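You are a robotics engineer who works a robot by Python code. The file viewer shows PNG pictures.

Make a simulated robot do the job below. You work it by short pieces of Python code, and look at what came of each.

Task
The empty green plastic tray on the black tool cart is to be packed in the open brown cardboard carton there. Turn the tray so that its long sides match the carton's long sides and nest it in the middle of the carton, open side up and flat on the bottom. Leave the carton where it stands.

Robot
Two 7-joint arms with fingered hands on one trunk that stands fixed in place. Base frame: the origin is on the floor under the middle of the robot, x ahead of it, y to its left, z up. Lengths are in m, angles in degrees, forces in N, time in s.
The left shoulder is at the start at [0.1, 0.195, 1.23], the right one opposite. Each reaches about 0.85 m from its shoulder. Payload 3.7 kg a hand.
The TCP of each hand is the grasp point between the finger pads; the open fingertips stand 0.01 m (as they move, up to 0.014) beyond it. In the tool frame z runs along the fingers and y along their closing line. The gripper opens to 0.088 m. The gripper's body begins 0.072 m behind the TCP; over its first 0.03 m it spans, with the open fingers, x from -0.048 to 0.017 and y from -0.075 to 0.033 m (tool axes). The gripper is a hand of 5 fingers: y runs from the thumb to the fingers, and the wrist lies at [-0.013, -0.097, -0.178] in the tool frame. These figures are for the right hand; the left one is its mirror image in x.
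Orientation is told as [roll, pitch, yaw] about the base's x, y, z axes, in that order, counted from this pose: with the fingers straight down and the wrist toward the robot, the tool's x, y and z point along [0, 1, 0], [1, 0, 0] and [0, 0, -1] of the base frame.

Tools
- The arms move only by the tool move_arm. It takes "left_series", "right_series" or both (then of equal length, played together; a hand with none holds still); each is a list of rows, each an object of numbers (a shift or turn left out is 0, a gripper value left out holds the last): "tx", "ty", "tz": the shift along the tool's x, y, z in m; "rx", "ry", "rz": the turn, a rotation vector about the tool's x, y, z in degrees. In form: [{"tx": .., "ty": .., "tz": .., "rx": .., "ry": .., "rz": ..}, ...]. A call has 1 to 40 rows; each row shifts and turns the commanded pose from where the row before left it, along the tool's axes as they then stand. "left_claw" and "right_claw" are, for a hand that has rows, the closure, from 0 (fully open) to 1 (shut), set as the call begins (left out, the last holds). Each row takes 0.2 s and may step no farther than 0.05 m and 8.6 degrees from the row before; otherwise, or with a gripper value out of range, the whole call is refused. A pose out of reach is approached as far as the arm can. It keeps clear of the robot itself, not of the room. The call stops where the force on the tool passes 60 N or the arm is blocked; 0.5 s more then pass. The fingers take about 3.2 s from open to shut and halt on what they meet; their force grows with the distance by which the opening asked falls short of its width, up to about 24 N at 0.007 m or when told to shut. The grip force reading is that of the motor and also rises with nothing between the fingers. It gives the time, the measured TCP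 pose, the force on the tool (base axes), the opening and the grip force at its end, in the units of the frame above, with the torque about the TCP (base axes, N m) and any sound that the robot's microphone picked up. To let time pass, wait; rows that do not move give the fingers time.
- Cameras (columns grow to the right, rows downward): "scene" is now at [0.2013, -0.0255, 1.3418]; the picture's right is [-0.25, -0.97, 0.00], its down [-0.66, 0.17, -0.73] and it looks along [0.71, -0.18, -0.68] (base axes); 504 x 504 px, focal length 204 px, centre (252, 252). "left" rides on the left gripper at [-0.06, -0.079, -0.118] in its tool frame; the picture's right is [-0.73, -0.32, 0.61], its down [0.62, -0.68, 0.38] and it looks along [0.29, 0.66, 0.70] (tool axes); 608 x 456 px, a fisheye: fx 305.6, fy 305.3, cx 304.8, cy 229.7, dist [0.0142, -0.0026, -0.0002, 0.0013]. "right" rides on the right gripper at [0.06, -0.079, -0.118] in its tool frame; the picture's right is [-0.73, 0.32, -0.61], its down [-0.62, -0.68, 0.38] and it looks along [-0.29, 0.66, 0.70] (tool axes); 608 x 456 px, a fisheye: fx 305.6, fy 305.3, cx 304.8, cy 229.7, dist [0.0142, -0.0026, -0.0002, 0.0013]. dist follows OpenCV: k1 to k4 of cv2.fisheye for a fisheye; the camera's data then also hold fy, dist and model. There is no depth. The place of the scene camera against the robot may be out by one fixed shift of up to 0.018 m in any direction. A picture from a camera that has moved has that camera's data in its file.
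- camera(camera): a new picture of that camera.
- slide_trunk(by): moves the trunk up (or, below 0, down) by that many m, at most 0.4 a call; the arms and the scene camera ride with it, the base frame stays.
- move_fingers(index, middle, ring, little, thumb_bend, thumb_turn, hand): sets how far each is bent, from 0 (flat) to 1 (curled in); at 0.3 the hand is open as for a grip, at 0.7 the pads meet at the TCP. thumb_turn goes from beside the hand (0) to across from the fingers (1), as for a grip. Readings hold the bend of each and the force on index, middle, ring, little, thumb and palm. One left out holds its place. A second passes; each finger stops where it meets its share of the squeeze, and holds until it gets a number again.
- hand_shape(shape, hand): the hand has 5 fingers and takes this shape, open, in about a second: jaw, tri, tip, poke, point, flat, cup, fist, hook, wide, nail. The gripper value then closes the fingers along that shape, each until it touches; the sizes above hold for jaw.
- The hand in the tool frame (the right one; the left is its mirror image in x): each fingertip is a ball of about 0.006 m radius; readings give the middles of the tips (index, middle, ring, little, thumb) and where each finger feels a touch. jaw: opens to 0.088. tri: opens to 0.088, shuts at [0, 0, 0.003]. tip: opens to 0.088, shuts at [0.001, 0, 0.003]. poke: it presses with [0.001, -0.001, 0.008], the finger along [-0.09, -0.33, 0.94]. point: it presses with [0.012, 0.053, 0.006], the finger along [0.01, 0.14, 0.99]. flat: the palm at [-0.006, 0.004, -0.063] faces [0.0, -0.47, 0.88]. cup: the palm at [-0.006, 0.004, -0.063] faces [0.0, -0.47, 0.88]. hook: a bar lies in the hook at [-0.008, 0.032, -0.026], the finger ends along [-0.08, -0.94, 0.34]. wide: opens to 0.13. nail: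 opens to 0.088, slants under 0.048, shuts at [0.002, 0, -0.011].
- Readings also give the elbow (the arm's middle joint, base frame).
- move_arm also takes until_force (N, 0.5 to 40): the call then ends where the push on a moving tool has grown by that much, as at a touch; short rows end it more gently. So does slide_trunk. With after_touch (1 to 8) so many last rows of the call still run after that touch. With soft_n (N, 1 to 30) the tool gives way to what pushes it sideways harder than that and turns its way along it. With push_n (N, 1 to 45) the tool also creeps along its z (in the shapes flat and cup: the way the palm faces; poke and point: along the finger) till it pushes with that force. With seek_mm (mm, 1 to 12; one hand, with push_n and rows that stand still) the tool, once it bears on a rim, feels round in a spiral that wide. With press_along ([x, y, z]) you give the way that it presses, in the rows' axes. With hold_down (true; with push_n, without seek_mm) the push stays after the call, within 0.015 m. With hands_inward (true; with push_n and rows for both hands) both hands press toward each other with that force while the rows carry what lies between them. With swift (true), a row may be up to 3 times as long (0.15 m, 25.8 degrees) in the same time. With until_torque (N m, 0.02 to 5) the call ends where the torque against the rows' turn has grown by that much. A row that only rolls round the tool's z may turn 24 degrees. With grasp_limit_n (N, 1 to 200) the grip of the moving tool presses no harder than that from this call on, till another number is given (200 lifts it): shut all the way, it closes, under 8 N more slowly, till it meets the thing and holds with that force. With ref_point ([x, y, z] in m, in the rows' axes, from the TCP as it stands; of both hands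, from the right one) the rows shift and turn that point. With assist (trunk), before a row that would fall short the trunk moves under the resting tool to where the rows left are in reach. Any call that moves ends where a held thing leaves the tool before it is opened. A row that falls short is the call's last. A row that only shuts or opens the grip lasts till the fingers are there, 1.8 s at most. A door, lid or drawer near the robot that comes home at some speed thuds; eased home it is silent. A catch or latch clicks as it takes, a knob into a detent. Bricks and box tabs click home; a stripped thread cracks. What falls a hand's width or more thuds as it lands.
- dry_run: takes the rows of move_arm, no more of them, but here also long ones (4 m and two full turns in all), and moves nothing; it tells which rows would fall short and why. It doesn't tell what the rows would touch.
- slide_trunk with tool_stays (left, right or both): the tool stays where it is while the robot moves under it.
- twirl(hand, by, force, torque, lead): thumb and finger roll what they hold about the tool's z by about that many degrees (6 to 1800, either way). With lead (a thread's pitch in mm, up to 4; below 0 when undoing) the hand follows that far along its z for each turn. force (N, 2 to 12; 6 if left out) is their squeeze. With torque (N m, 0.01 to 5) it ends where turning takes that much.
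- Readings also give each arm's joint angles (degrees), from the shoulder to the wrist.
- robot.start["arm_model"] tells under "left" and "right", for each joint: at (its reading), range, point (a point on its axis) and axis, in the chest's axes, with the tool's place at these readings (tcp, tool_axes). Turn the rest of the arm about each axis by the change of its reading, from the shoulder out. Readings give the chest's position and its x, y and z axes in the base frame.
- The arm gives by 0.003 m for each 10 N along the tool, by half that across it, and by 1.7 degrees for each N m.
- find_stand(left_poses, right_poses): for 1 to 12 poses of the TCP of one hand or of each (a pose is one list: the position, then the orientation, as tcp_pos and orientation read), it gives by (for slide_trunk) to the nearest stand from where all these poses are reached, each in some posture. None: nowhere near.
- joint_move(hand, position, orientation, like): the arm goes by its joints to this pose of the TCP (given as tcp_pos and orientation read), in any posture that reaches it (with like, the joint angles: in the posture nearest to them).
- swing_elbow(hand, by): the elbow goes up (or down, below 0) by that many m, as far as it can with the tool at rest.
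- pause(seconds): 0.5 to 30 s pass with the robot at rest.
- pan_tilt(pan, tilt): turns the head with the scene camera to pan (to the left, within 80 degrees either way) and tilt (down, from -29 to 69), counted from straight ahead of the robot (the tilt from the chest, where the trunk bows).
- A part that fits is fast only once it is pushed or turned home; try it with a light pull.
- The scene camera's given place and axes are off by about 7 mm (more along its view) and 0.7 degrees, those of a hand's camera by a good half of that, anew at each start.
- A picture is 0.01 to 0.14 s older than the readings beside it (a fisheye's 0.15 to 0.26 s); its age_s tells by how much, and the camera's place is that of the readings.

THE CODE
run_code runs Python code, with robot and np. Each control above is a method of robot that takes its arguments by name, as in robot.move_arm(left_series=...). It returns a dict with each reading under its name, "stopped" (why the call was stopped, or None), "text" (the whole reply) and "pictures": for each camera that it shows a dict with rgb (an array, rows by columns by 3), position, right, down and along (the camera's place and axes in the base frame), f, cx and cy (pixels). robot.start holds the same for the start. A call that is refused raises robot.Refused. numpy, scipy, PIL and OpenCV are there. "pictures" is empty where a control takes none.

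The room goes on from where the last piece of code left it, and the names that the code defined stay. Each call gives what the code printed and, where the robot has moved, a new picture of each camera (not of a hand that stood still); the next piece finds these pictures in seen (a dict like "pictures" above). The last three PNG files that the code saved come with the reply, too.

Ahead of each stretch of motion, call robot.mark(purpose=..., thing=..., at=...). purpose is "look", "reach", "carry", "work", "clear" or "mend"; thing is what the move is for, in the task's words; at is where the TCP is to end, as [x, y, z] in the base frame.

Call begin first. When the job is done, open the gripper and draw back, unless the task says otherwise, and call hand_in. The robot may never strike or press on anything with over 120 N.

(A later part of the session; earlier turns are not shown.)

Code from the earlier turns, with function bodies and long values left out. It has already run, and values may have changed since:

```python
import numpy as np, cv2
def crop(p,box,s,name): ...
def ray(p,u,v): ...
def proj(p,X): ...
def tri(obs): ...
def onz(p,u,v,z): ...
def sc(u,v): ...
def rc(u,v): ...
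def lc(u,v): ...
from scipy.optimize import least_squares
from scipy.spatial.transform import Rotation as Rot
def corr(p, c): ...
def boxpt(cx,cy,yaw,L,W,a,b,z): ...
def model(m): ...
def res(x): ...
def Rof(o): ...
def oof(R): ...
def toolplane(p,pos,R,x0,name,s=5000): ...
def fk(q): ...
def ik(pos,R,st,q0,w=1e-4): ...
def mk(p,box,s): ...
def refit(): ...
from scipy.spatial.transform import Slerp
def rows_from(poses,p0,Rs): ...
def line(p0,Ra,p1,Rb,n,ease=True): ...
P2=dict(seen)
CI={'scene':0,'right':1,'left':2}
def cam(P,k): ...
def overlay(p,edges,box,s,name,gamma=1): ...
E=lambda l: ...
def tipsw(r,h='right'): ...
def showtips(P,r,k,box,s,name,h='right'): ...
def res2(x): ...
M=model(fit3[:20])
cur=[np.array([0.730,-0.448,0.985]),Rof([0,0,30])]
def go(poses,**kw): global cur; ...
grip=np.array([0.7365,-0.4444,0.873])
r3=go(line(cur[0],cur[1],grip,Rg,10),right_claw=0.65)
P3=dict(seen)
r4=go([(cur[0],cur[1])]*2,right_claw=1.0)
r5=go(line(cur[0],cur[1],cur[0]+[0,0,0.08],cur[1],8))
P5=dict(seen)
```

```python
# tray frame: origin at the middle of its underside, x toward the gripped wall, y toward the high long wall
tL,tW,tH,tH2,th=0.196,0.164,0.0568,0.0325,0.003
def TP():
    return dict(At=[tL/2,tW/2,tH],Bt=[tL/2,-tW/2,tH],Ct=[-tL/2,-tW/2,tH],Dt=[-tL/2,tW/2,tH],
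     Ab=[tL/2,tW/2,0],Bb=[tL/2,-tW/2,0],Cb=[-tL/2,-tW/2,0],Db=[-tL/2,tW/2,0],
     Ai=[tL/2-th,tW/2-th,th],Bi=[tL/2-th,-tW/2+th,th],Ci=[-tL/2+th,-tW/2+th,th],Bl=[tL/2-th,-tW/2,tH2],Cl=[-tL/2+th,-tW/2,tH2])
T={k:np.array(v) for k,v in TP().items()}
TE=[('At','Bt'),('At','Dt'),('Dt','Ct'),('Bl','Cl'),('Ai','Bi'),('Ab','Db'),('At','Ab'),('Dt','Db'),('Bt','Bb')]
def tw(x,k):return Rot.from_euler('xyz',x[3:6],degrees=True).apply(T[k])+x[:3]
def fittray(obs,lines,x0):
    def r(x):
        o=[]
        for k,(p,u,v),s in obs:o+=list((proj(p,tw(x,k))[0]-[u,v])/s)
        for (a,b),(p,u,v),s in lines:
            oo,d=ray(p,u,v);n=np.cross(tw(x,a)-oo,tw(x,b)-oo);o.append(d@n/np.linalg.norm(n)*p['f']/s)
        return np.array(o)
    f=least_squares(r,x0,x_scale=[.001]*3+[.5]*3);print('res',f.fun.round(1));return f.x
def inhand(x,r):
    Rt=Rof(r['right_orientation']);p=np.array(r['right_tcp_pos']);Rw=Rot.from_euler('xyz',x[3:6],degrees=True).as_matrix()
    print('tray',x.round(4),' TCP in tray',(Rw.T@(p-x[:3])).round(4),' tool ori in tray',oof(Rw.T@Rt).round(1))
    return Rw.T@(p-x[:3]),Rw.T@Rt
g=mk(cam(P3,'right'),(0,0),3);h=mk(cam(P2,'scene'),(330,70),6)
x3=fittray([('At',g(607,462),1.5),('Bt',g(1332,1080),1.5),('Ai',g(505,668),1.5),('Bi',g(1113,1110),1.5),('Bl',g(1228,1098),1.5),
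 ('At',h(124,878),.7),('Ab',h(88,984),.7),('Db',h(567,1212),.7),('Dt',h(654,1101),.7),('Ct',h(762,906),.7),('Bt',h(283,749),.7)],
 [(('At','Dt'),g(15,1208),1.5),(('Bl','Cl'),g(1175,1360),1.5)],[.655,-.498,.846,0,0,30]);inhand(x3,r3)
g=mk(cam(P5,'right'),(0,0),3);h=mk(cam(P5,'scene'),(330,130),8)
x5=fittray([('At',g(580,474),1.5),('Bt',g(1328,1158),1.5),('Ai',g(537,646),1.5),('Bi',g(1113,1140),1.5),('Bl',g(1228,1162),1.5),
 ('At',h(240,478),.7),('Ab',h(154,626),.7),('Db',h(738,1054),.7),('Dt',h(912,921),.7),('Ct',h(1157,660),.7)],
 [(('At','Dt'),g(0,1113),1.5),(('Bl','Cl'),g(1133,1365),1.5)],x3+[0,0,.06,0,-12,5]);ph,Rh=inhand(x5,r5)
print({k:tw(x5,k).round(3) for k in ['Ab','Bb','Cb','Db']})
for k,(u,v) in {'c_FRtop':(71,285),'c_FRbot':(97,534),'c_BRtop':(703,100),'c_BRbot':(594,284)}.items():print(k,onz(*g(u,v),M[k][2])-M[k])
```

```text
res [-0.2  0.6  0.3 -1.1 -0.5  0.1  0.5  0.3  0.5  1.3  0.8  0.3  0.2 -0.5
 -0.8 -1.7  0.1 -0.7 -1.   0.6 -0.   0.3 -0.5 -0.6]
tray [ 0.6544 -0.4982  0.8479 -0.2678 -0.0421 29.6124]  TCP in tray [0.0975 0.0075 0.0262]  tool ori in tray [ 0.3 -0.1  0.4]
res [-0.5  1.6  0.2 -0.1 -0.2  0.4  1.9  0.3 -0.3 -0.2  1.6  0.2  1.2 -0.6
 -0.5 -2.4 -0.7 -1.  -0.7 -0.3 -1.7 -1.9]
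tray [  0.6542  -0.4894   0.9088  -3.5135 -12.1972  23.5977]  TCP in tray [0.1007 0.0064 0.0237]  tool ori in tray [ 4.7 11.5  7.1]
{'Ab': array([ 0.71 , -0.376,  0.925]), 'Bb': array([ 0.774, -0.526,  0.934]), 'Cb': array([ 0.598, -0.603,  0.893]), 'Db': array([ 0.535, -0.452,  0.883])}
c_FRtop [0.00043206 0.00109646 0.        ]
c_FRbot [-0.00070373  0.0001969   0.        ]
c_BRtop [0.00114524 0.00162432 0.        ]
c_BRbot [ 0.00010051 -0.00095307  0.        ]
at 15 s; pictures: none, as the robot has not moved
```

```python
Cc=np.array([0.6854,-0.1297]);Cy=110.15;cL,cW,cTop,cFloor=0.2584,0.1977,0.9338,0.8505
cu=np.array([np.cos(np.radians(Cy)),np.sin(np.radians(Cy)),0]);cv_=np.array([-cu[1],cu[0],0]) # cv_ toward the robot
def cw(s,t,z):return np.r_[Cc,z]+s*cu+t*cv_
def ci(X):d=np.array(X)-np.r_[Cc,0];return np.array([d@cu,d@cv_,d[2]])
def tray_of(p,R):
    Rw=R@Rh.T;return np.r_[p-Rw@ph,Rot.from_matrix(Rw).as_euler('xyz',degrees=True)]
def toolR(roll,pitch,yaw):return Rot.from_euler('xyz',[roll,pitch,yaw],degrees=True).as_matrix()@Rh
Rover=toolR(0,-10,Cy);print(oof(Rover))
pend=cw(0.088,0.0064+0.004,1.010)
B=[cur[0],cur[0]+[-0.02,0.01,0.13],cw(0.05,0.10,1.05),pend]
n=24;sl=Slerp([0,1],Rot.from_matrix([cur[1],Rover]));carry=[]
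for i in range(1,n+1):
    s=0.5-0.5*np.cos(np.pi*i/n)
    p=(1-s)**3*B[0]+3*(1-s)**2*s*B[1]+3*(1-s)*s*s*B[2]+s**3*B[3]
    k=min(1,s/0.95);k=k*k*(3-2*k)
    carry.append((p,sl(k).as_matrix()))
for p,R in carry:
    x=tray_of(p,R)
    Q=np.array([ci(q) for a,b in [('Ab','Bb'),('Bb','Cb'),('Cb','Db'),('Db','Ab'),('Bt','Ct')] for q in np.linspace(tw(x,a),tw(x,b),15)])
    dbox=np.linalg.norm(np.maximum(np.c_[abs(Q[:,0])-cL/2,abs(Q[:,1])-cW/2,Q[:,2]-cTop],0),axis=1).min()
    dlid=np.hypot(np.maximum(abs(Q[:,0])-cL/2,0),Q[:,1]+cW/2-.003).min()
    print(p.round(3),x[3:].round(0),round(dbox,3),round(dlid,3))
rw=rows_from(carry,*cur);print(max(np.linalg.norm([r['tx'],r['ty'],r['tz']]) for r in rw),max(np.linalg.norm([r['rx'],r['ry'],r['rz']]) for r in rw))
print(robot.dry_run(right_series=rw)['text'])
# forearm thickness, from the scene picture
C=np.array(r5['chest axes']).T;c=np.array(r5['chest position']);Pj=fk(r5['right_joint angles'])[2]@C.T+c
for u,v in [(470,162),(480,170),(492,176),(503,184)]:
    o,d=ray(cam(P5,'scene'),u,v);nn=np.cross(d,Pj[5]-Pj[4]);nn/=np.linalg.norm(nn);print('forearm radius',abs((Pj[5]-o)@nn).round(3))
```

```text
[  3.47657907   1.58861782 117.07353582]
[ 0.736 -0.444  0.955] [ -3. -12.  24.] 0.109 0.192
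[ 0.735 -0.444  0.96 ] [ -3. -12.  24.] 0.109 0.192
[ 0.734 -0.442  0.967] [ -3. -12.  24.] 0.107 0.192
[ 0.731 -0.438  0.977] [ -3. -12.  25.] 0.103 0.192
[ 0.727 -0.432  0.988] [ -3. -12.  26.] 0.099 0.191
[ 0.721 -0.422  1.   ] [ -3. -12.  29.] 0.092 0.191
[ 0.713 -0.407  1.012] [ -3. -12.  33.] 0.085 0.192
[ 0.704 -0.388  1.022] [ -3. -11.  38.] 0.078 0.194
[ 0.693 -0.364  1.031] [ -3. -11.  45.] 0.074 0.191
[ 0.681 -0.335  1.038] [ -3. -11.  53.] 0.079 0.176
[ 0.669 -0.303  1.043] [ -2. -10.  61.] 0.084 0.146
[ 0.657 -0.269  1.045] [ -2. -10.  70.] 0.087 0.112
[ 0.646 -0.234  1.045] [ -2. -10.  79.] 0.087 0.092
[ 0.637 -0.2    1.044] [ -1. -10.  87.] 0.077 0.083
[ 0.631 -0.168  1.04 ] [ -1. -10.  94.] 0.067 0.075
[ 0.627 -0.139  1.036] [ -0. -10. 100.] 0.056 0.067
[ 0.626 -0.114  1.032] [ -0. -10. 105.] 0.046 0.058
[ 0.627 -0.094  1.027] [ -0. -10. 108.] 0.036 0.05
[ 0.63  -0.079  1.022] [ -0. -10. 109.] 0.03 0.042
[ 0.634 -0.067  1.018] [ -0. -10. 110.] 0.026 0.034
[ 0.638 -0.059  1.015] [  0. -10. 110.] 0.023 0.028
[ 0.642 -0.054  1.012] [  0. -10. 110.] 0.02 0.022
[ 0.644 -0.052  1.011] [  0. -10. 110.] 0.019 0.019
[ 0.645 -0.051  1.01 ] [  0. -10. 110.] 0.018 0.018
0.03661728023280834 8.97872557588009
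every row is in reach
right fingertips at the last pose, as now bent (base frame): [[0.638, -0.05, 1.006], [0.651, -0.043, 1.008], [0.664, -0.039, 1.009], [0.677, -0.034, 1.019], [0.647, -0.058, 1.008]]
forearm radius 0.056
forearm radius 0.059
forearm radius 0.059
forearm radius 0.061
at 15 s; pictures: scene
```

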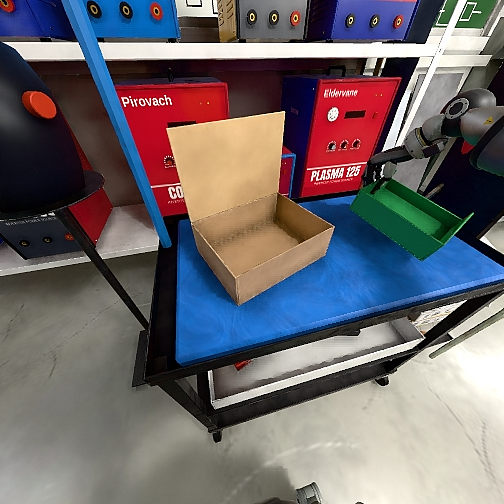

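```python
pend=cw(0.088,0.0064+0.006,1.018);B[3]=pend
n=28;carry=[]
for i in range(1,n+1):
    s=0.5-0.5*np.cos(np.pi*i/n)
    p=(1-s)**3*B[0]+3*(1-s)**2*s*B[1]+3*(1-s)*s*s*B[2]+s**3*B[3]
    k=min(1,s/0.97);k=k*k*(3-2*k)
    carry.append((p,sl(k).as_matrix()))
robot.mark(purpose="carry",thing="green plastic tray",at=[0.646,-0.041,0.875])
r6=go(carry)
P6={k:robot.camera(camera=k)['pictures'][k] for k in CI}
overlay(cam(P6,'right'),[],(0,0,500,456),3,'a.png',.6)
overlay(cam(P6,'scene'),[],(160,100,380,320),6,'b.png',.8)
overlay(cam(P6,'left'),[],(308,50,608,320),4,'c.png',.8)
```

```text
clock: 20.7
right_tcp_pos: [0.6428, -0.051, 1.0187]
right_orientation: [3.4, 1.7, 116.7]
right_ft_force: [0.3, 0.5, 1.3]
right_wrist_torque: [0.0, 0.01, -0.01]
right_grip_width: 0.0
right_finger_force: 2.8
right_shape: jaw
right_bend: [0.71, 0.71, 0.71, 0.69, 0.75, 1.0]
right_finger forces: [0.0, 0.0, 0.0, 0.0, 0.0, 0.0]
right_fingertips: [[0.0066, 0.0023, 0.003], [-0.0093, 0.0025, 0.0032], [-0.023, 0.0014, -0.0006], [-0.0363, 0.0106, -0.0113], [-0.0023, -0.001, -0.0015]]
right_joint angles: [118.3, 29.7, -69.7, 83.3, -61.6, 93.8, 123.5]
right_elbow: [0.5045, -0.3353, 1.0991]
right joints allow a turn about the tool's z of: [40.0, -300.0]
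trunk travel left (down, up): [-0.129, 0.286]
chest position: [0.1833, -0.0008, 1.1153]
chest axes: [[0.8598, 0.0, -0.5107], [0.0, 1.0, 0.0], [0.5107, 0.0, 0.8598]]
head pan, tilt: [-14.5, 43.1]
at 21 s; pictures: scene, right, a.png, b.png, c.png
```

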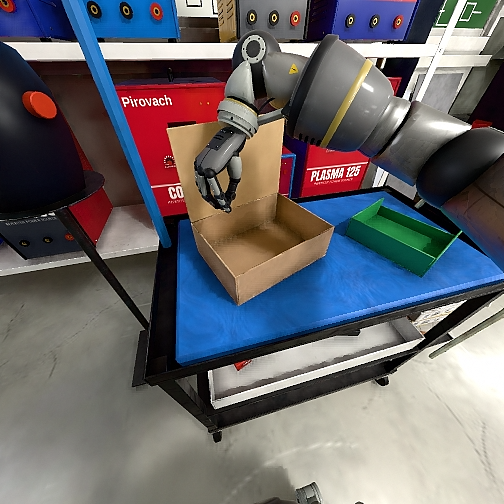

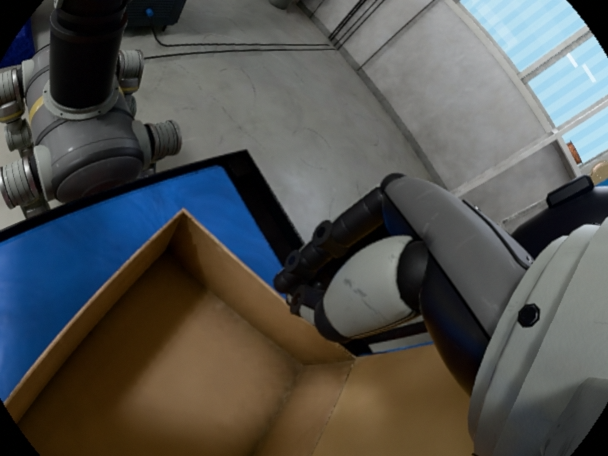

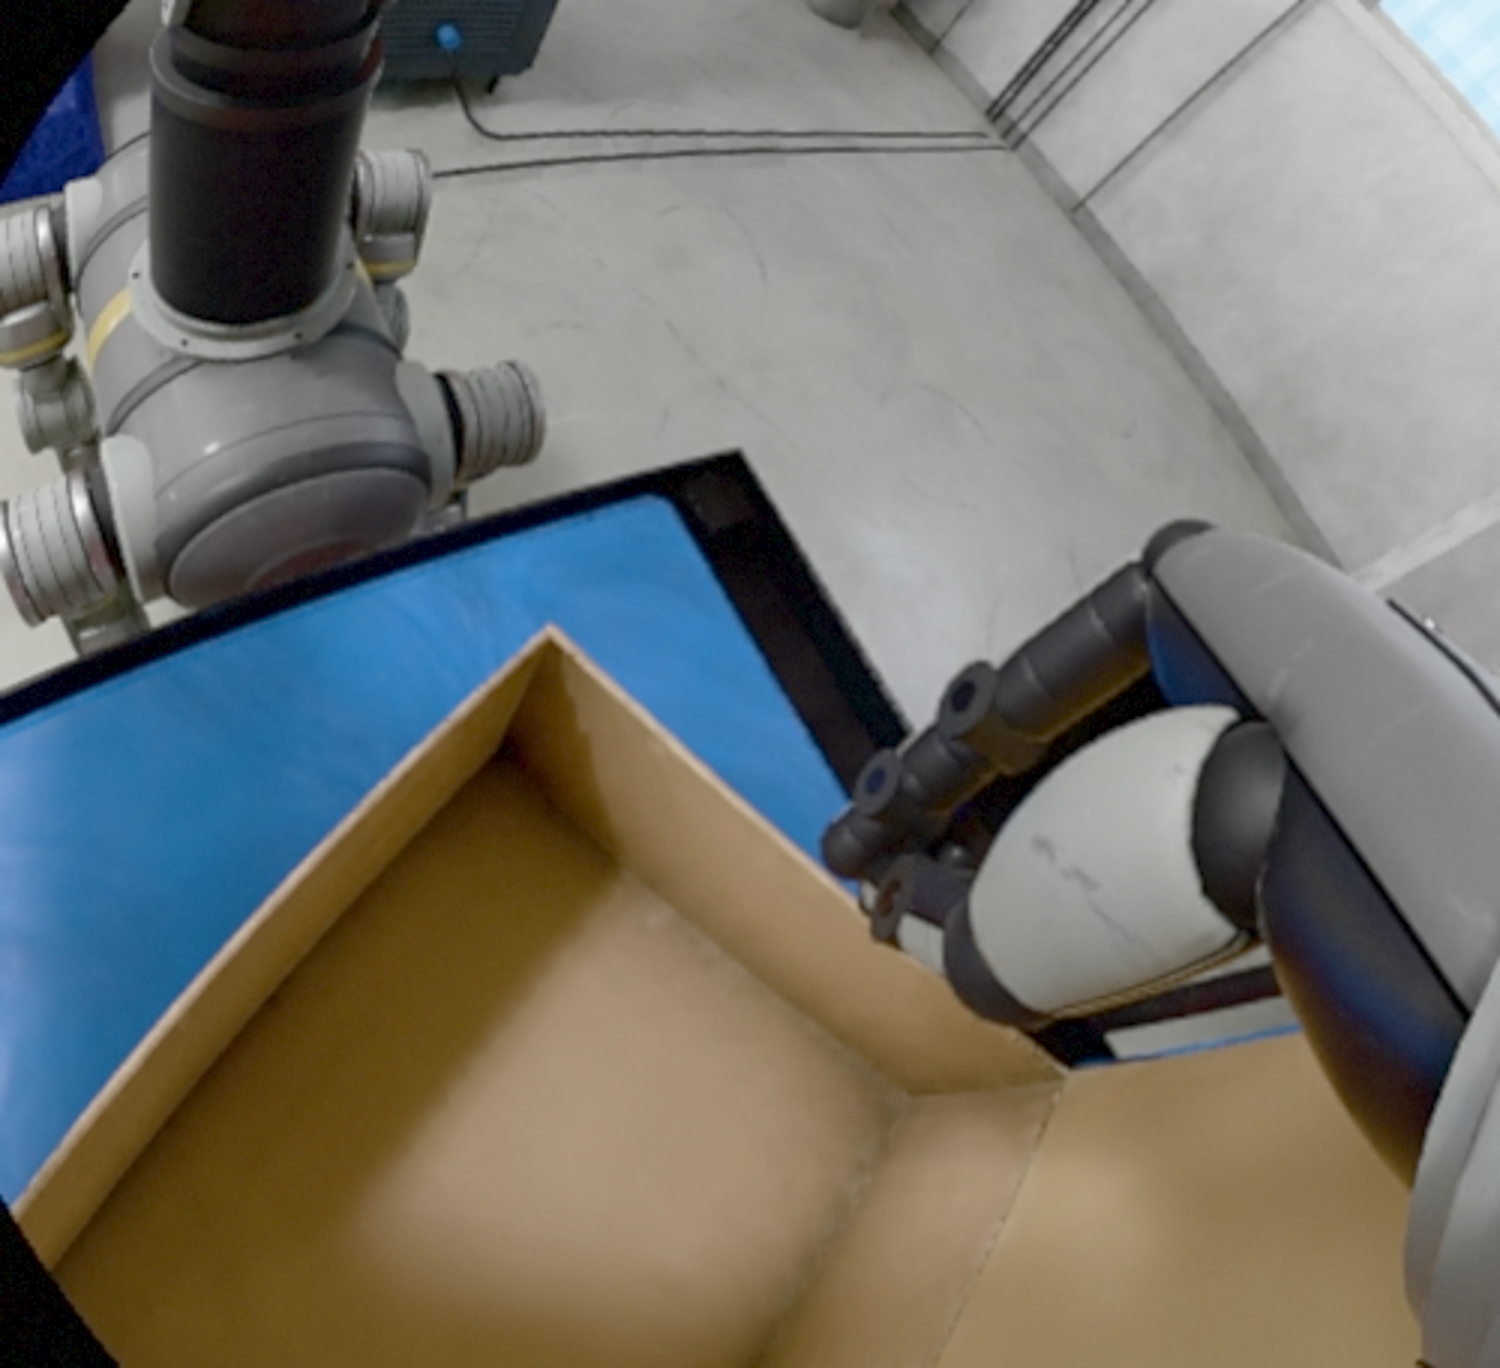

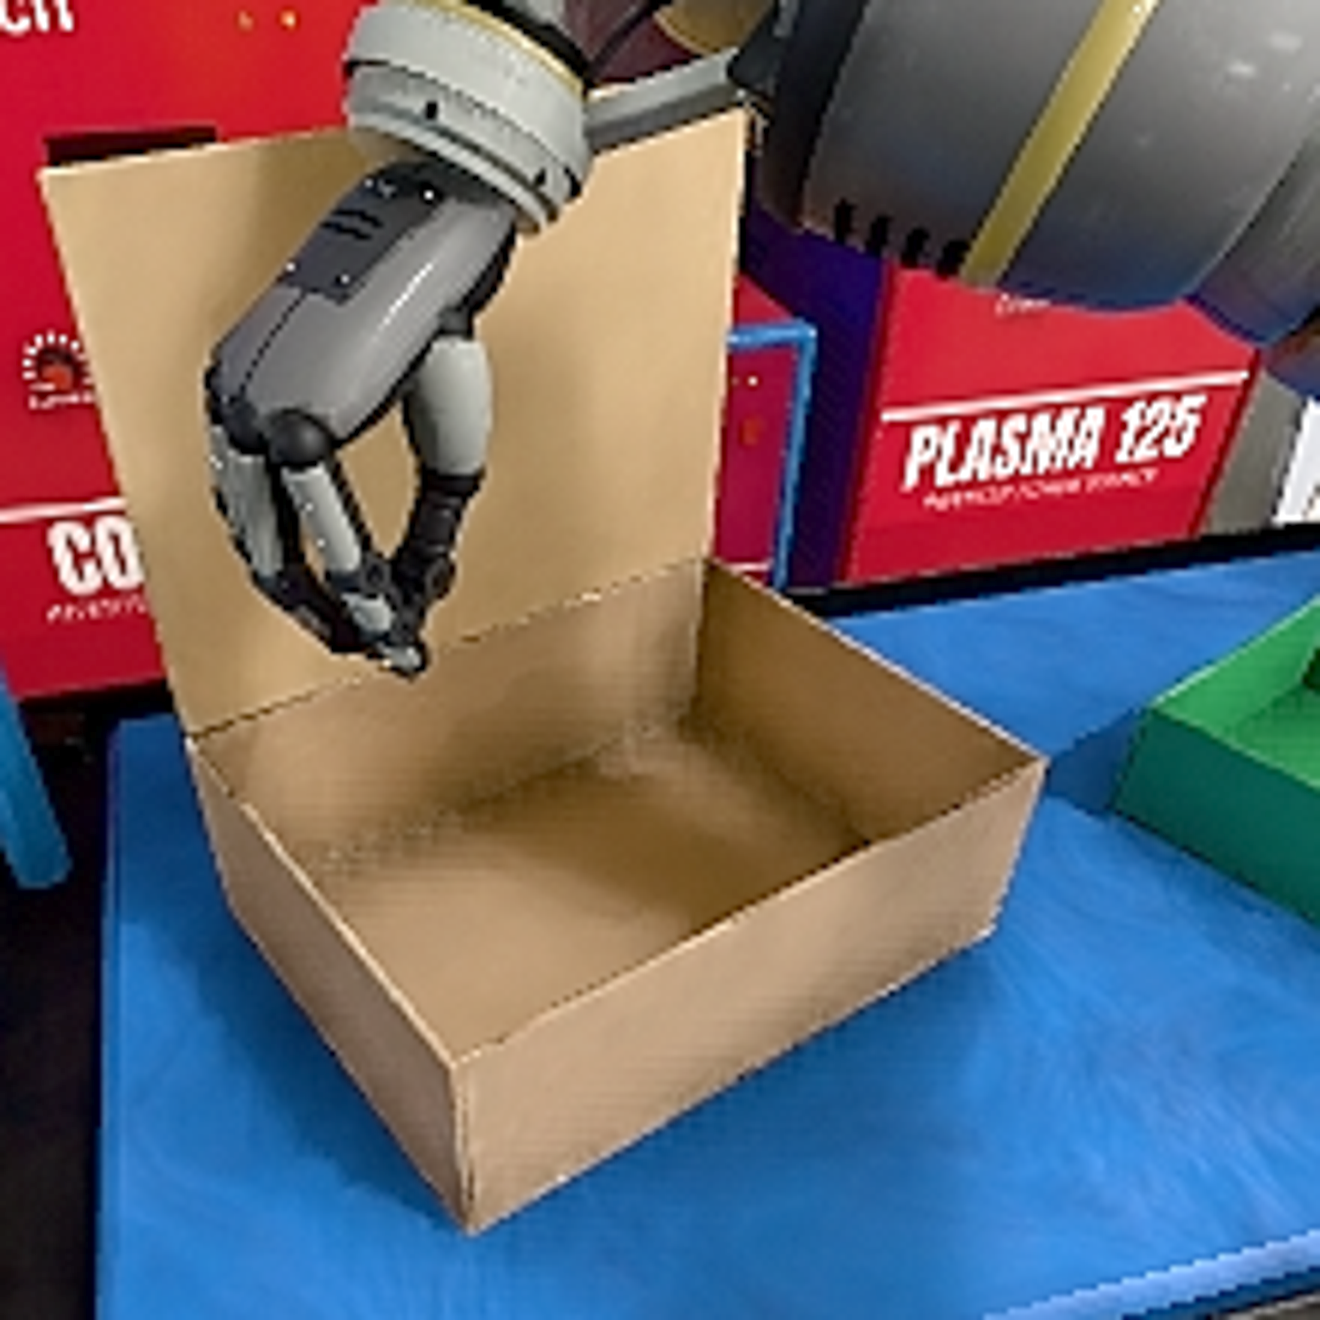

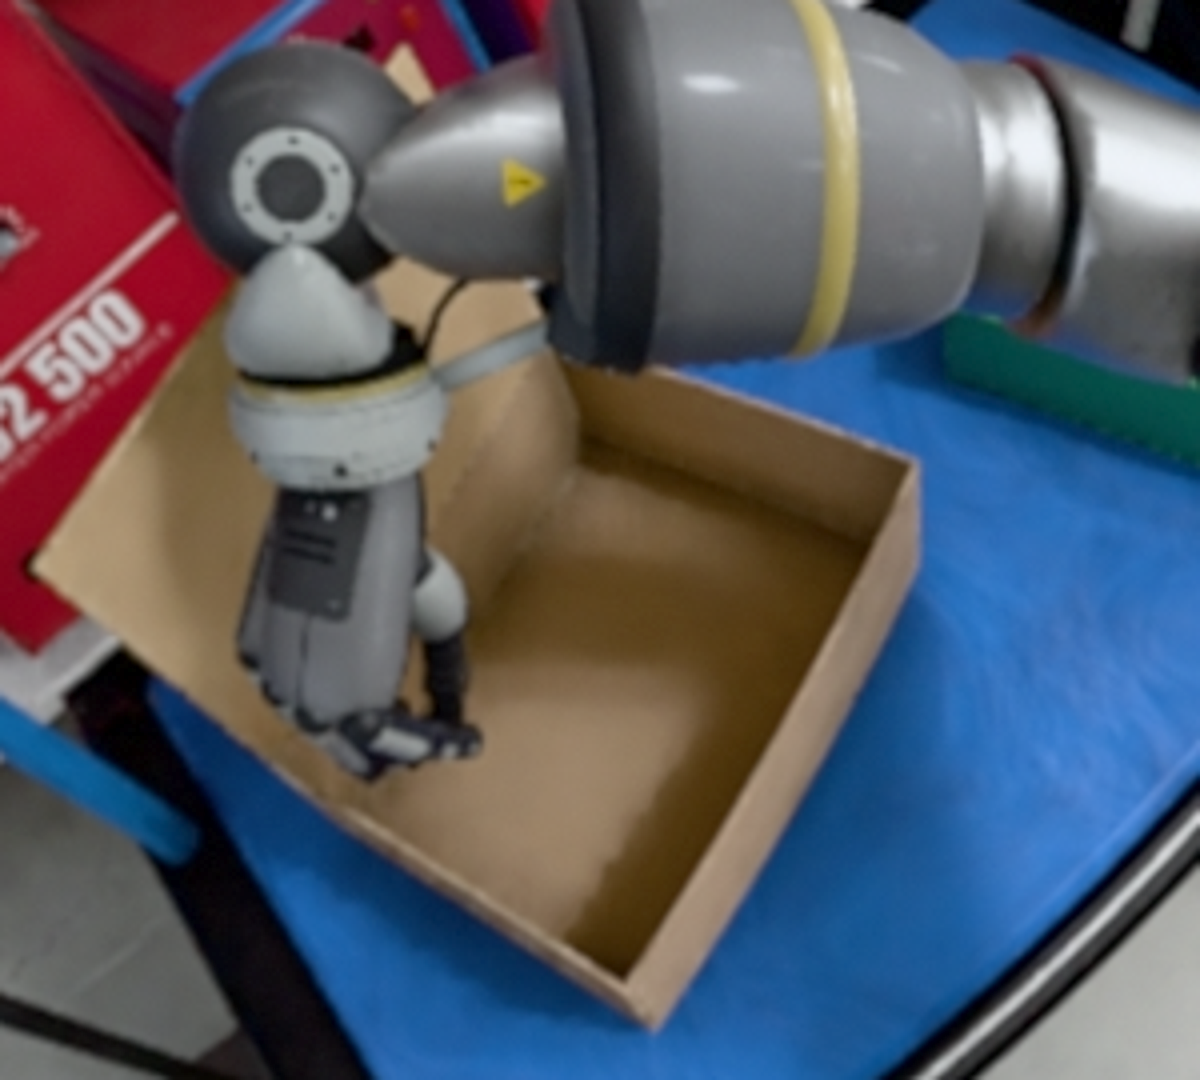

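```python
print(r6['stopped'],[k for k in r6 if 'sound' in k])
cE=E([('c_FLtop','c_FRtop'),('c_FRtop','c_BRtop'),('c_BRtop','c_BLtop'),('c_BLtop','c_FLtop'),('c_FLbot','c_FRbot'),('c_FRtop','c_FRbot'),('c_FLtop','c_FLbot')])
overlay(cam(P6,'scene'),[],(330,170,490,290),8,'a.png',.8)
overlay(cam(P6,'right'),cE,(0,150,450,456),3,'b.png',.8)
g=mk(cam(P6,'right'),(0,0),3)
for u,v in [(552,622),(1073,1072),(15,1202),(350,815),(800,848)]:print(ci(onz(*g(u,v),cTop)).round(4))
```

```text
None []
[0.1295 0.0999 0.9338]
[ 0.1298 -0.0986  0.9338]
[-0.0615  0.1004  0.9338]
[0.0559 0.0999 0.9338]
[0.1296 0.011  0.9338]
at 21 s; pictures: a.png, b.png
```

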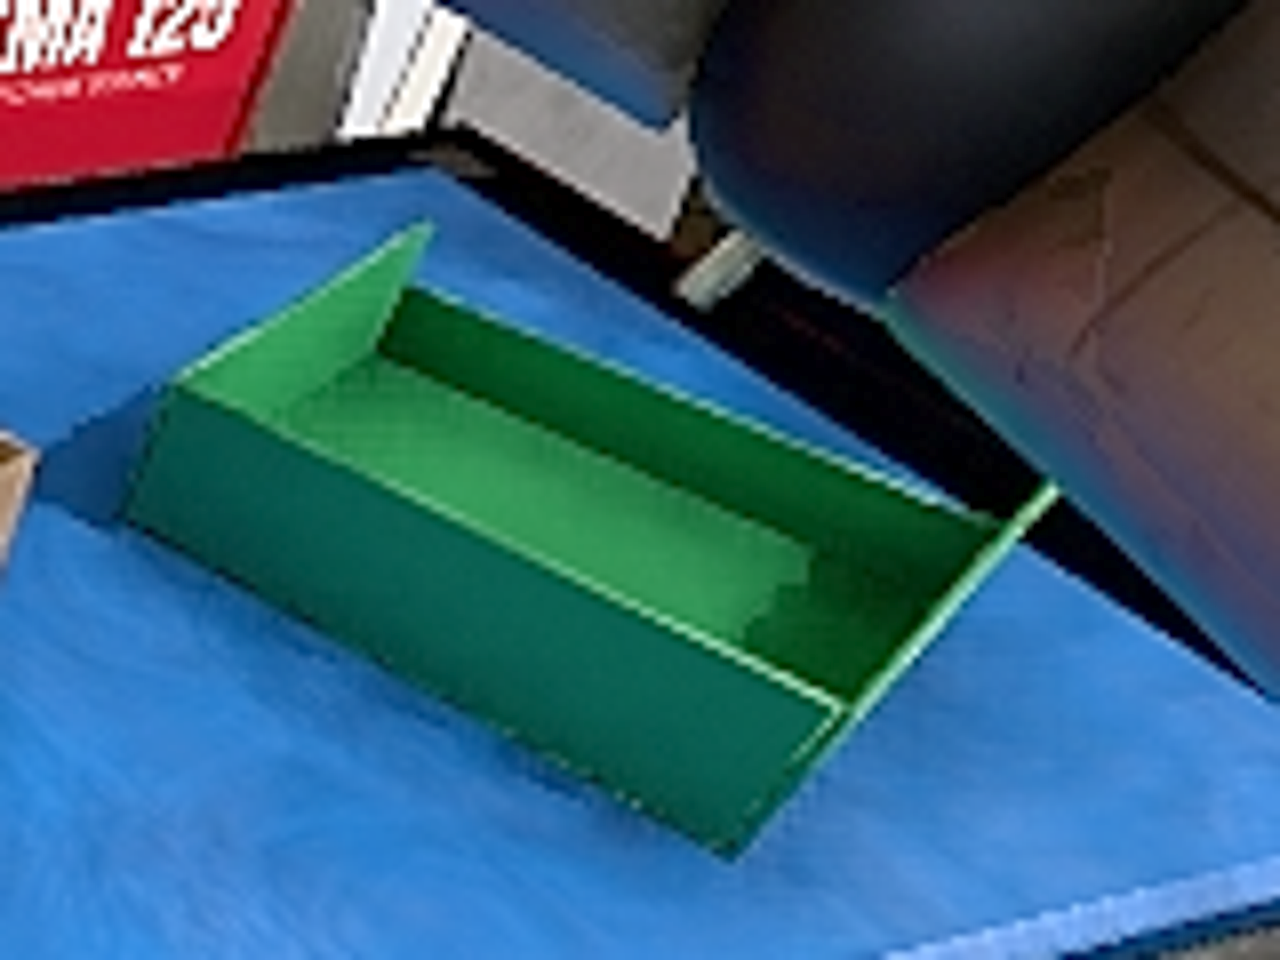

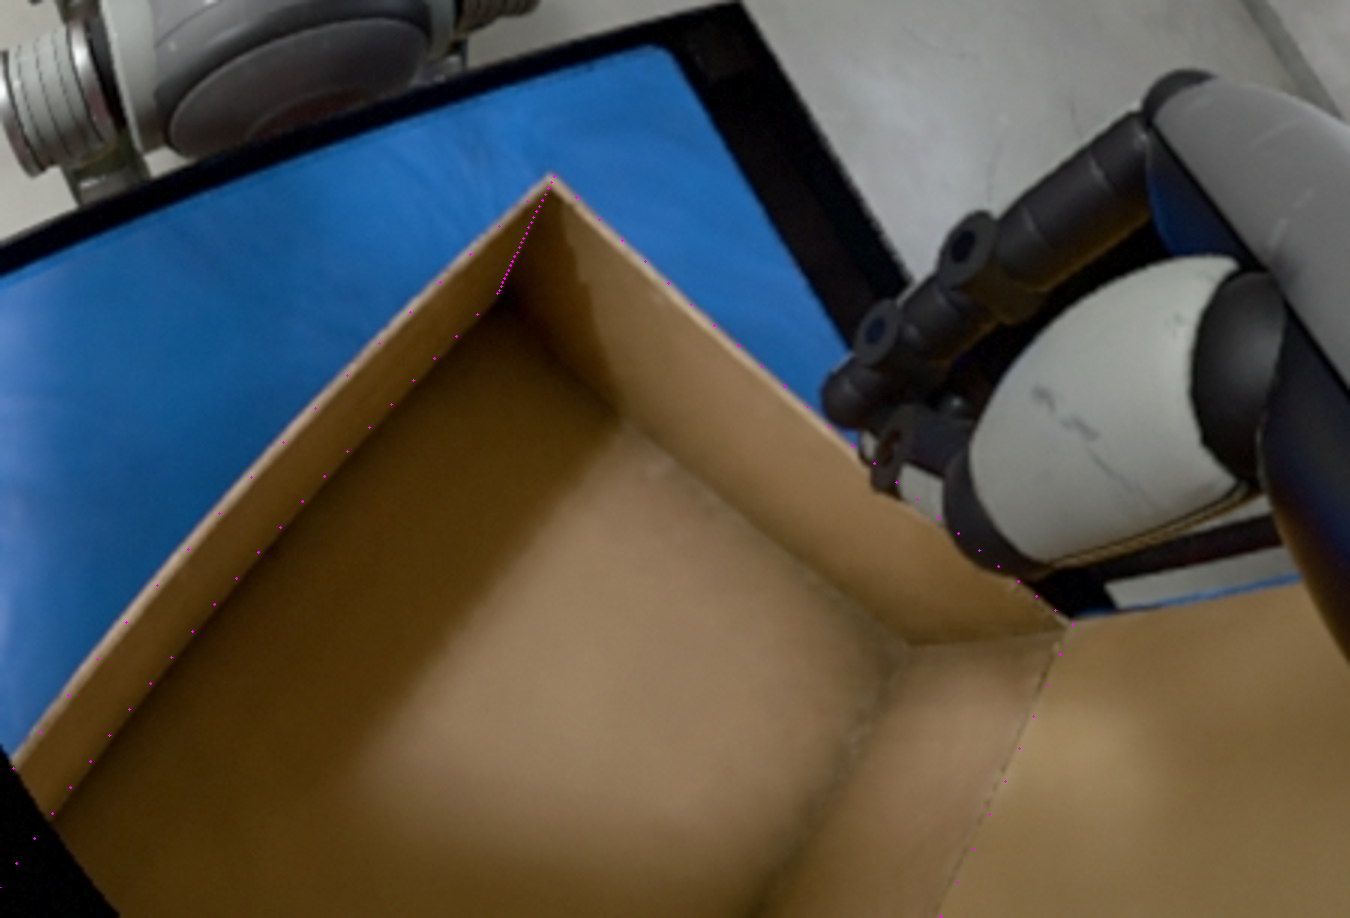

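```python
def fitflat(obs,x0,z):
    def r(y):
        x=np.r_[y[:2],z,0,0,y[2]];return np.concatenate([(proj(p,tw(x,k))[0]-[u,v])/s for k,(p,u,v),s in obs])
    f=least_squares(r,x0,x_scale=[.001,.001,.5]);print(f.fun.round(1));return np.r_[f.x[:2],z,0,0,f.x[2]]
h=mk(cam(P6,'scene'),(330,170),8)
x6=fitflat([('At',h(170,381),.7),('Ab',h(121,518),.7),('Db',h(733,862),.7),('Dt',h(850,718),.7),('Ct',h(1062,483),.7),('Bt',h(432,219),.7)],[.65,-.5,27],0.8475)
print(x6)
def onray(x,v):return Rot.from_euler('xyz',x[3:6],degrees=True).apply(v)+x[:3]
print(onray(x6,[0.0965,0.006,0.02]))
```

```text
[ 0.3  0.2 -0.2  0.2 -0.8 -0.5  0.2 -0.2  1.  -0.9 -0.6  1.6]
[ 0.63640723 -0.49090796  0.8475      0.          0.         23.15650841]
[ 0.72277316 -0.4474433   0.8675    ]
at 21 s; pictures: none, as the robot has not moved
```

```python
def bez(B,Ra,Rb,n,k0=0.,k1=1.):
    sl=Slerp([0,1],Rot.from_matrix([Ra,Rb]));out=[]
    for i in range(1,n+1):
        s=0.5-0.5*np.cos(np.pi*i/n)
        Q=[np.array(b,float) for b in B]
        while len(Q)>1:Q=[(1-s)*a+s*b for a,b in zip(Q[:-1],Q[1:])]
        k=np.clip((s-k0)/(k1-k0),0,1);k=0.5*k+0.5*k*k*(3-2*k)
        out.append((Q[0],sl(k).as_matrix()))
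    return out
def steps(ps):
    rw=rows_from(ps,*cur);print('max step',max(np.linalg.norm([r['tx'],r['ty'],r['tz']]) for r in rw).round(4),max(np.linalg.norm([r['rx'],r['ry'],r['rz']]) for r in rw).round(2));return rw
grip2=onray(x6,[0.0968,0.006,0.0215]);Rg2=Rof([0,12,x6[5]+4])
back=bez([cur[0],[0.62,-0.2,1.02],grip2+[0,0,0.16],grip2+[0,0,0.09],grip2],cur[1],Rg2,27,0,0.82)
for p,R in back[8:]:print(p.round(3),oof(R).round(0))
print(robot.dry_run(right_series=steps(back))['text'])
print(ik(grip2,Rg2,r6,np.array(r4['right_joint angles'])),ik(grip2+[0,0,.1],Rg2,r6,np.array(r5['right_joint angles'])))
```

```text
[ 0.654 -0.218  1.018] [ 4.  5. 94.]
[ 0.662 -0.252  1.016] [ 4.  6. 87.]
[ 0.67  -0.286  1.013] [ 4.  7. 80.]
[ 0.679 -0.318  1.008] [ 4.  8. 72.]
[ 0.688 -0.347  1.002] [ 3.  9. 64.]
[ 0.696 -0.373  0.994] [ 3.  9. 56.]
[ 0.704 -0.395  0.985] [ 2. 10. 49.]
[ 0.71  -0.412  0.974] [ 2. 11. 42.]
[ 0.714 -0.425  0.961] [ 1. 11. 37.]
[ 0.718 -0.434  0.948] [ 1. 12. 32.]
[ 0.72  -0.44   0.935] [ 0. 12. 28.]
[ 0.722 -0.444  0.922] [ 0. 12. 27.]
[ 0.722 -0.446  0.909] [ 0. 12. 27.]
[ 0.723 -0.447  0.898] [ 0. 12. 27.]
[ 0.723 -0.447  0.888] [ 0. 12. 27.]
[ 0.723 -0.447  0.88 ] [ 0. 12. 27.]
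[ 0.723 -0.447  0.874] [ 0. 12. 27.]
[ 0.723 -0.447  0.87 ] [ 0. 12. 27.]
[ 0.723 -0.447  0.869] [ 0. 12. 27.]
max step 0.035 7.89
every row is in reach
right fingertips at the last pose, as now bent (base frame): [[0.721, -0.44, 0.866], [0.729, -0.455, 0.866], [0.735, -0.467, 0.869], [0.75, -0.473, 0.878], [0.723, -0.449, 0.87]]
(array([106.88619263,  64.08950116, -76.25686424,  69.84939187,
       -86.05663211,  66.07539533, 155.73560825]), np.float64(1.7425264608025426e-08), array([ 0.36885798, -0.48241517,  1.07096212])) (array([118.14317926,  63.66884768, -75.02068433,  69.33556732,
       -86.23498386,  78.24233827, 157.77646836]), np.float64(2.0122619972881108e-08), array([ 0.37426213, -0.48121864,  1.10502369]))
at 21 s; pictures: scene
```

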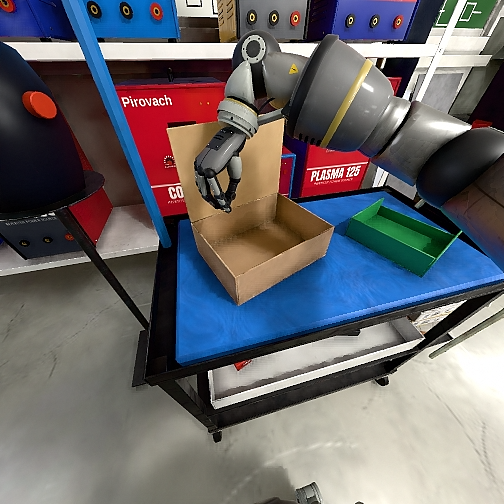

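```python
robot.mark(purpose="mend",thing="green plastic tray",at=grip2.round(4).tolist())
r7=go(back,right_claw=0.62)
P7={k:robot.camera(camera=k)['pictures'][k] for k in ('scene','right')}
def tedges(x):return [(tw(x,a),tw(x,b)) for a,b in TE]
overlay(cam(P7,'right'),tedges(x6),(0,0,500,456),3,'a.png',.6)
```

```text
clock: 26.3
right_tcp_pos: [0.7234, -0.4463, 0.869]
right_orientation: [0.3, 11.9, 27.2]
right_ft_force: [-0.8, 0.0, 0.2]
right_wrist_torque: [-0.04, -0.02, 0.0]
right_grip_width: 0.0351
right_finger_force: 0.0
right_shape: jaw
right_bend: [0.55, 0.54, 0.55, 0.55, 0.53, 1.0]
right_finger forces: [0.1, 0.0, 0.0, 0.1, 0.1, 0.1]
right_fingertips: [[0.005, 0.0229, 0.003], [-0.0088, 0.0224, 0.0027], [-0.0233, 0.0241, 0.0007], [-0.0357, 0.0246, -0.0109], [-0.0003, -0.0234, 0.002]]
right_joint angles: [107.6, 64.0, -76.9, 69.5, -85.4, 66.1, 155.5]
right_elbow: [0.3678, -0.4817, 1.0727]
right joints allow a turn about the tool's z of: [10.0, -50.0]
trunk travel left (down, up): [-0.129, 0.286]
chest position: [0.1836, -0.0008, 1.1149]
chest axes: [[0.8591, 0.0, -0.5117], [0.0, 1.0, 0.0], [0.5117, 0.0, 0.8591]]
head pan, tilt: [-14.5, 43.1]
at 26 s; pictures: scene, right, a.png
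```

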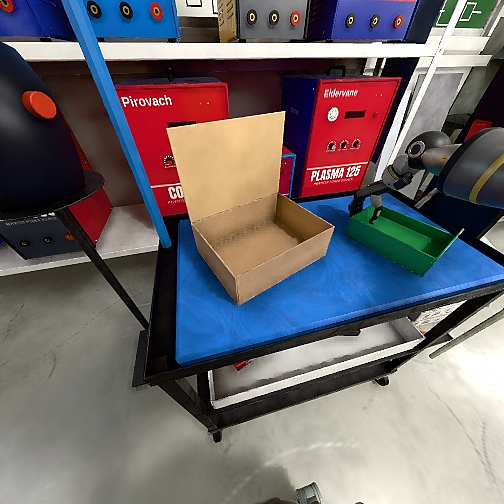

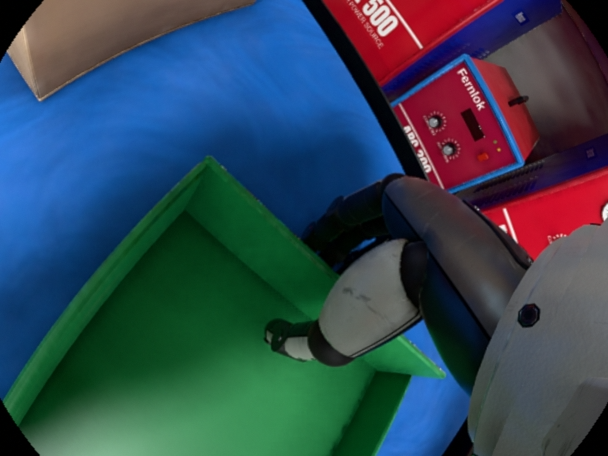

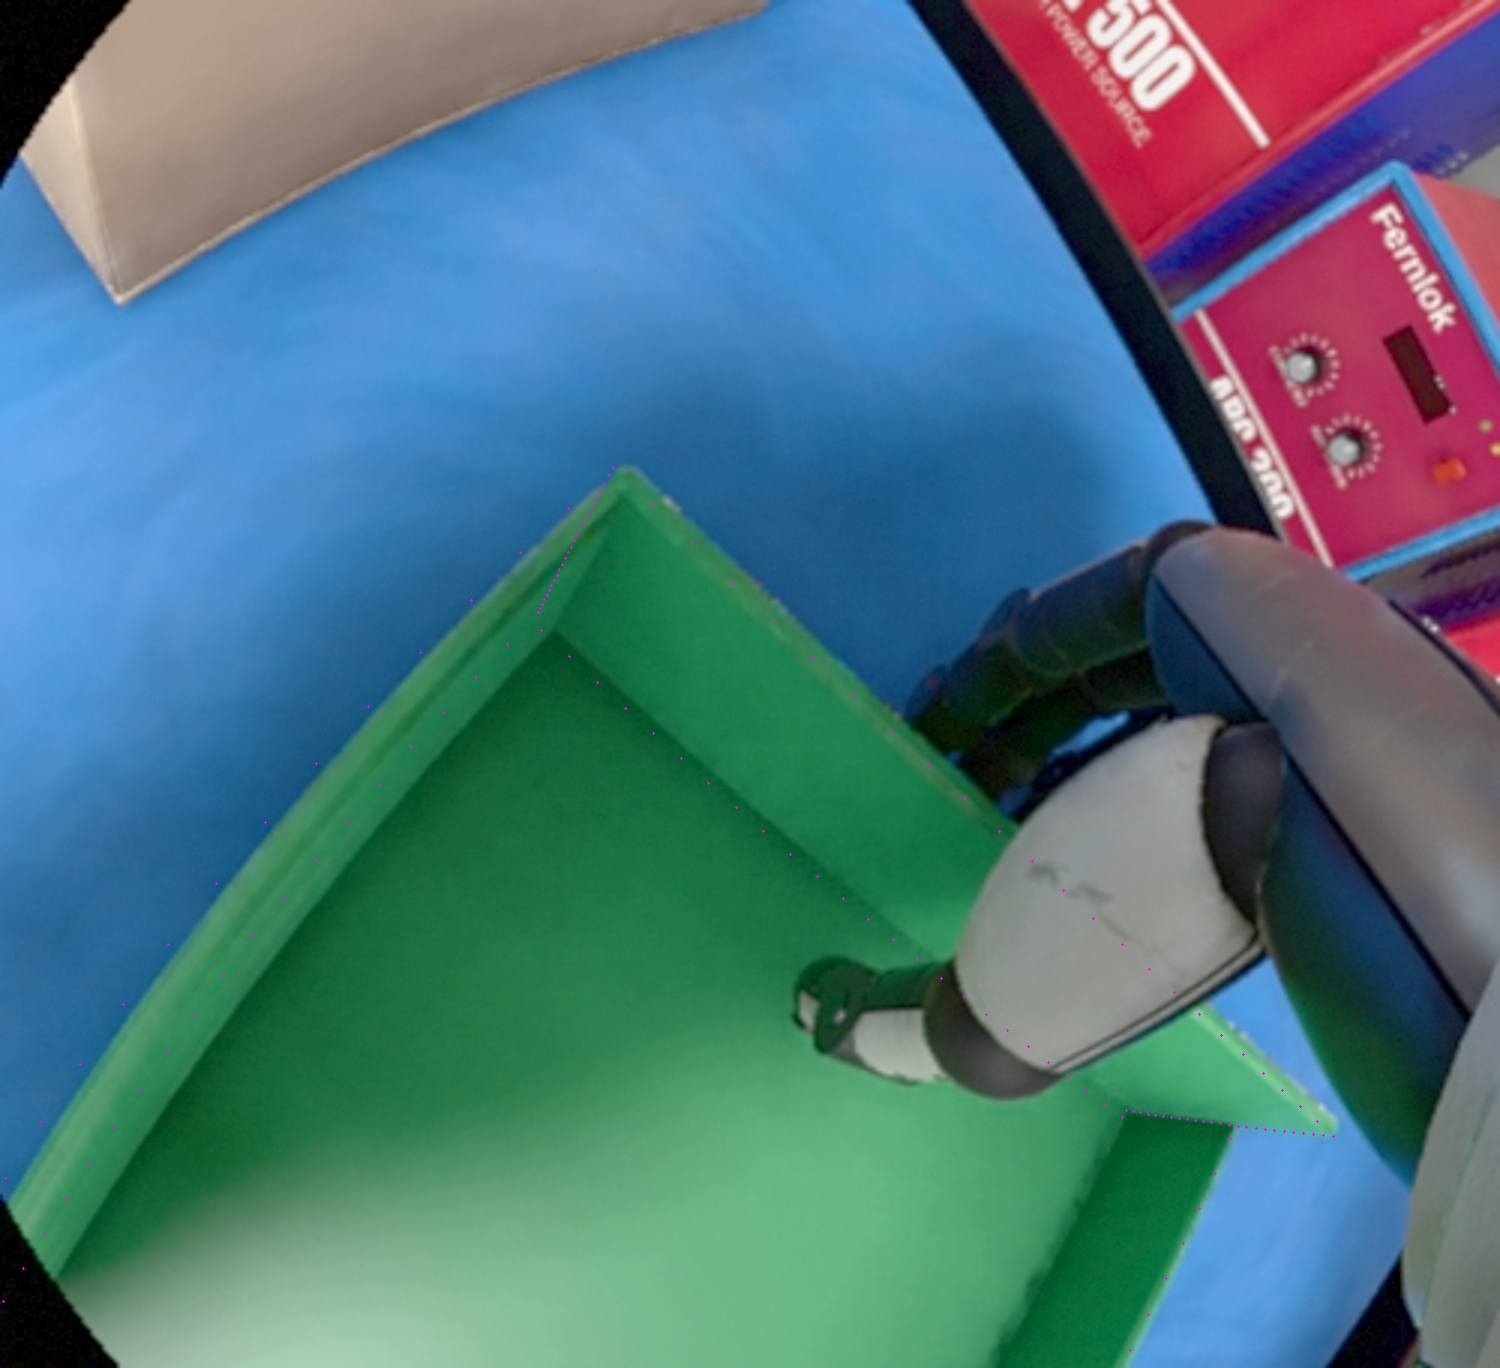

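```python
ux=np.array([np.cos(np.radians(x6[5])),np.sin(np.radians(x6[5])),0])
g2=cur[0]+0.002*ux
robot.mark(purpose="mend",thing="green plastic tray",at=g2.round(4).tolist())
r8=go([(g2,cur[1])]*5,right_claw=1.0,grasp_limit_n=15)
```

```text
clock: 27.8
right_tcp_pos: [0.7253, -0.4453, 0.8687]
right_orientation: [0.3, 11.9, 27.2]
right_ft_force: [0.8, 1.0, 0.1]
right_mean force: [0.02, 0.26, 0.04]
right_wrist_torque: [0.0, -0.01, 0.03]
right_grip_width: 0.0063
right_finger_force: 0.0
right_shape: jaw
right_bend: [0.68, 0.69, 0.7, 0.71, 0.66, 1.0]
right_finger forces: [0.4, 0.1, 0.4, 0.0, 0.0, 0.0]
right_fingertips: [[0.006, 0.0077, 0.0042], [-0.0092, 0.0083, 0.0031], [-0.023, 0.0051, 0.0014], [-0.0362, 0.0047, -0.0097], [0.0002, -0.0108, 0.0011]]
right_touch: [[0.0043, 0.0022, 0.0051], -, [-0.0225, 0.0005, 0.0019], -, -]
right_joint angles: [107.6, 63.8, -76.9, 69.3, -85.5, 66.1, 155.5]
right_elbow: [0.3733, -0.4835, 1.0716]
right joints allow a turn about the tool's z of: [10.0, -50.0]
trunk travel left (down, up): [-0.129, 0.286]
chest position: [0.1837, -0.0008, 1.1149]
chest axes: [[0.8591, 0.0, -0.5118], [0.0, 1.0, 0.0], [0.5118, 0.0, 0.8591]]
head pan, tilt: [-14.5, 43.1]
at 28 s; pictures: scene, right
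```

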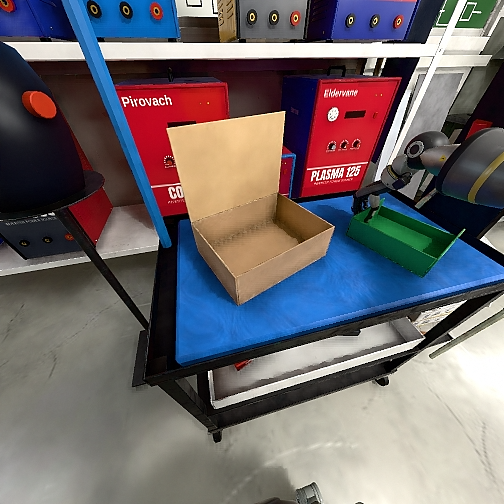

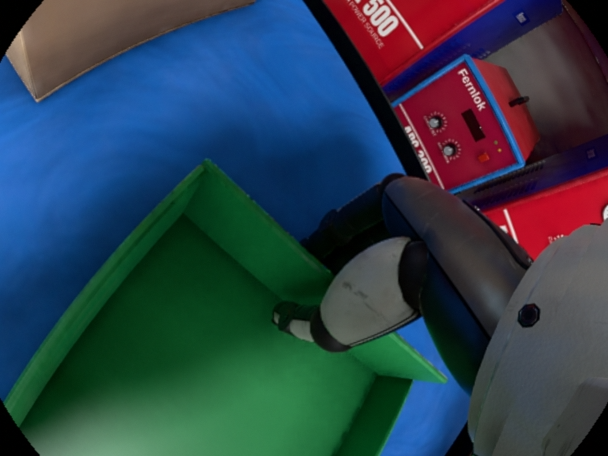

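```python
def show(r):print('\n'.join(l for l in r['text'].split('\n') if not l.startswith(('left','chest','trunk','head'))))
r8=robot.pause(seconds=0.5);show(r8)
```

```text
clock: 28.4
right_tcp_pos: [0.725, -0.4455, 0.8685]
right_orientation: [0.3, 11.9, 27.2]
right_ft_force: [0.1, -0.8, -0.5]
right_mean force: [0.46, 0.35, 0.4]
right_wrist_torque: [-0.02, -0.03, 0.01]
right_grip_width: 0.0032
right_finger_force: 14.6
right_shape: jaw
right_bend: [0.7, 0.71, 0.71, 0.71, 0.68, 1.0]
right_finger forces: [8.4, 0.9, 1.8, 0.1, 11.0, 0.0]
right_fingertips: [[0.0047, 0.0053, 0.0041], [-0.0087, 0.0051, 0.0017], [-0.0234, 0.0038, -0.0002], [-0.0355, 0.0038, -0.0097], [-0.0007, -0.0062, 0.0023]]
right_touch: [[0.0057, 0.0013, 0.0041], [-0.0081, 0.0016, 0.0024], [-0.0232, -0.0003, 0.0013], -, [-0.0002, -0.0029, 0.0011]]
right_joint angles: [107.6, 63.8, -76.9, 69.3, -85.4, 66.1, 155.5]
right_elbow: [0.3733, -0.4835, 1.0716]
at 28 s; pictures: scene
```

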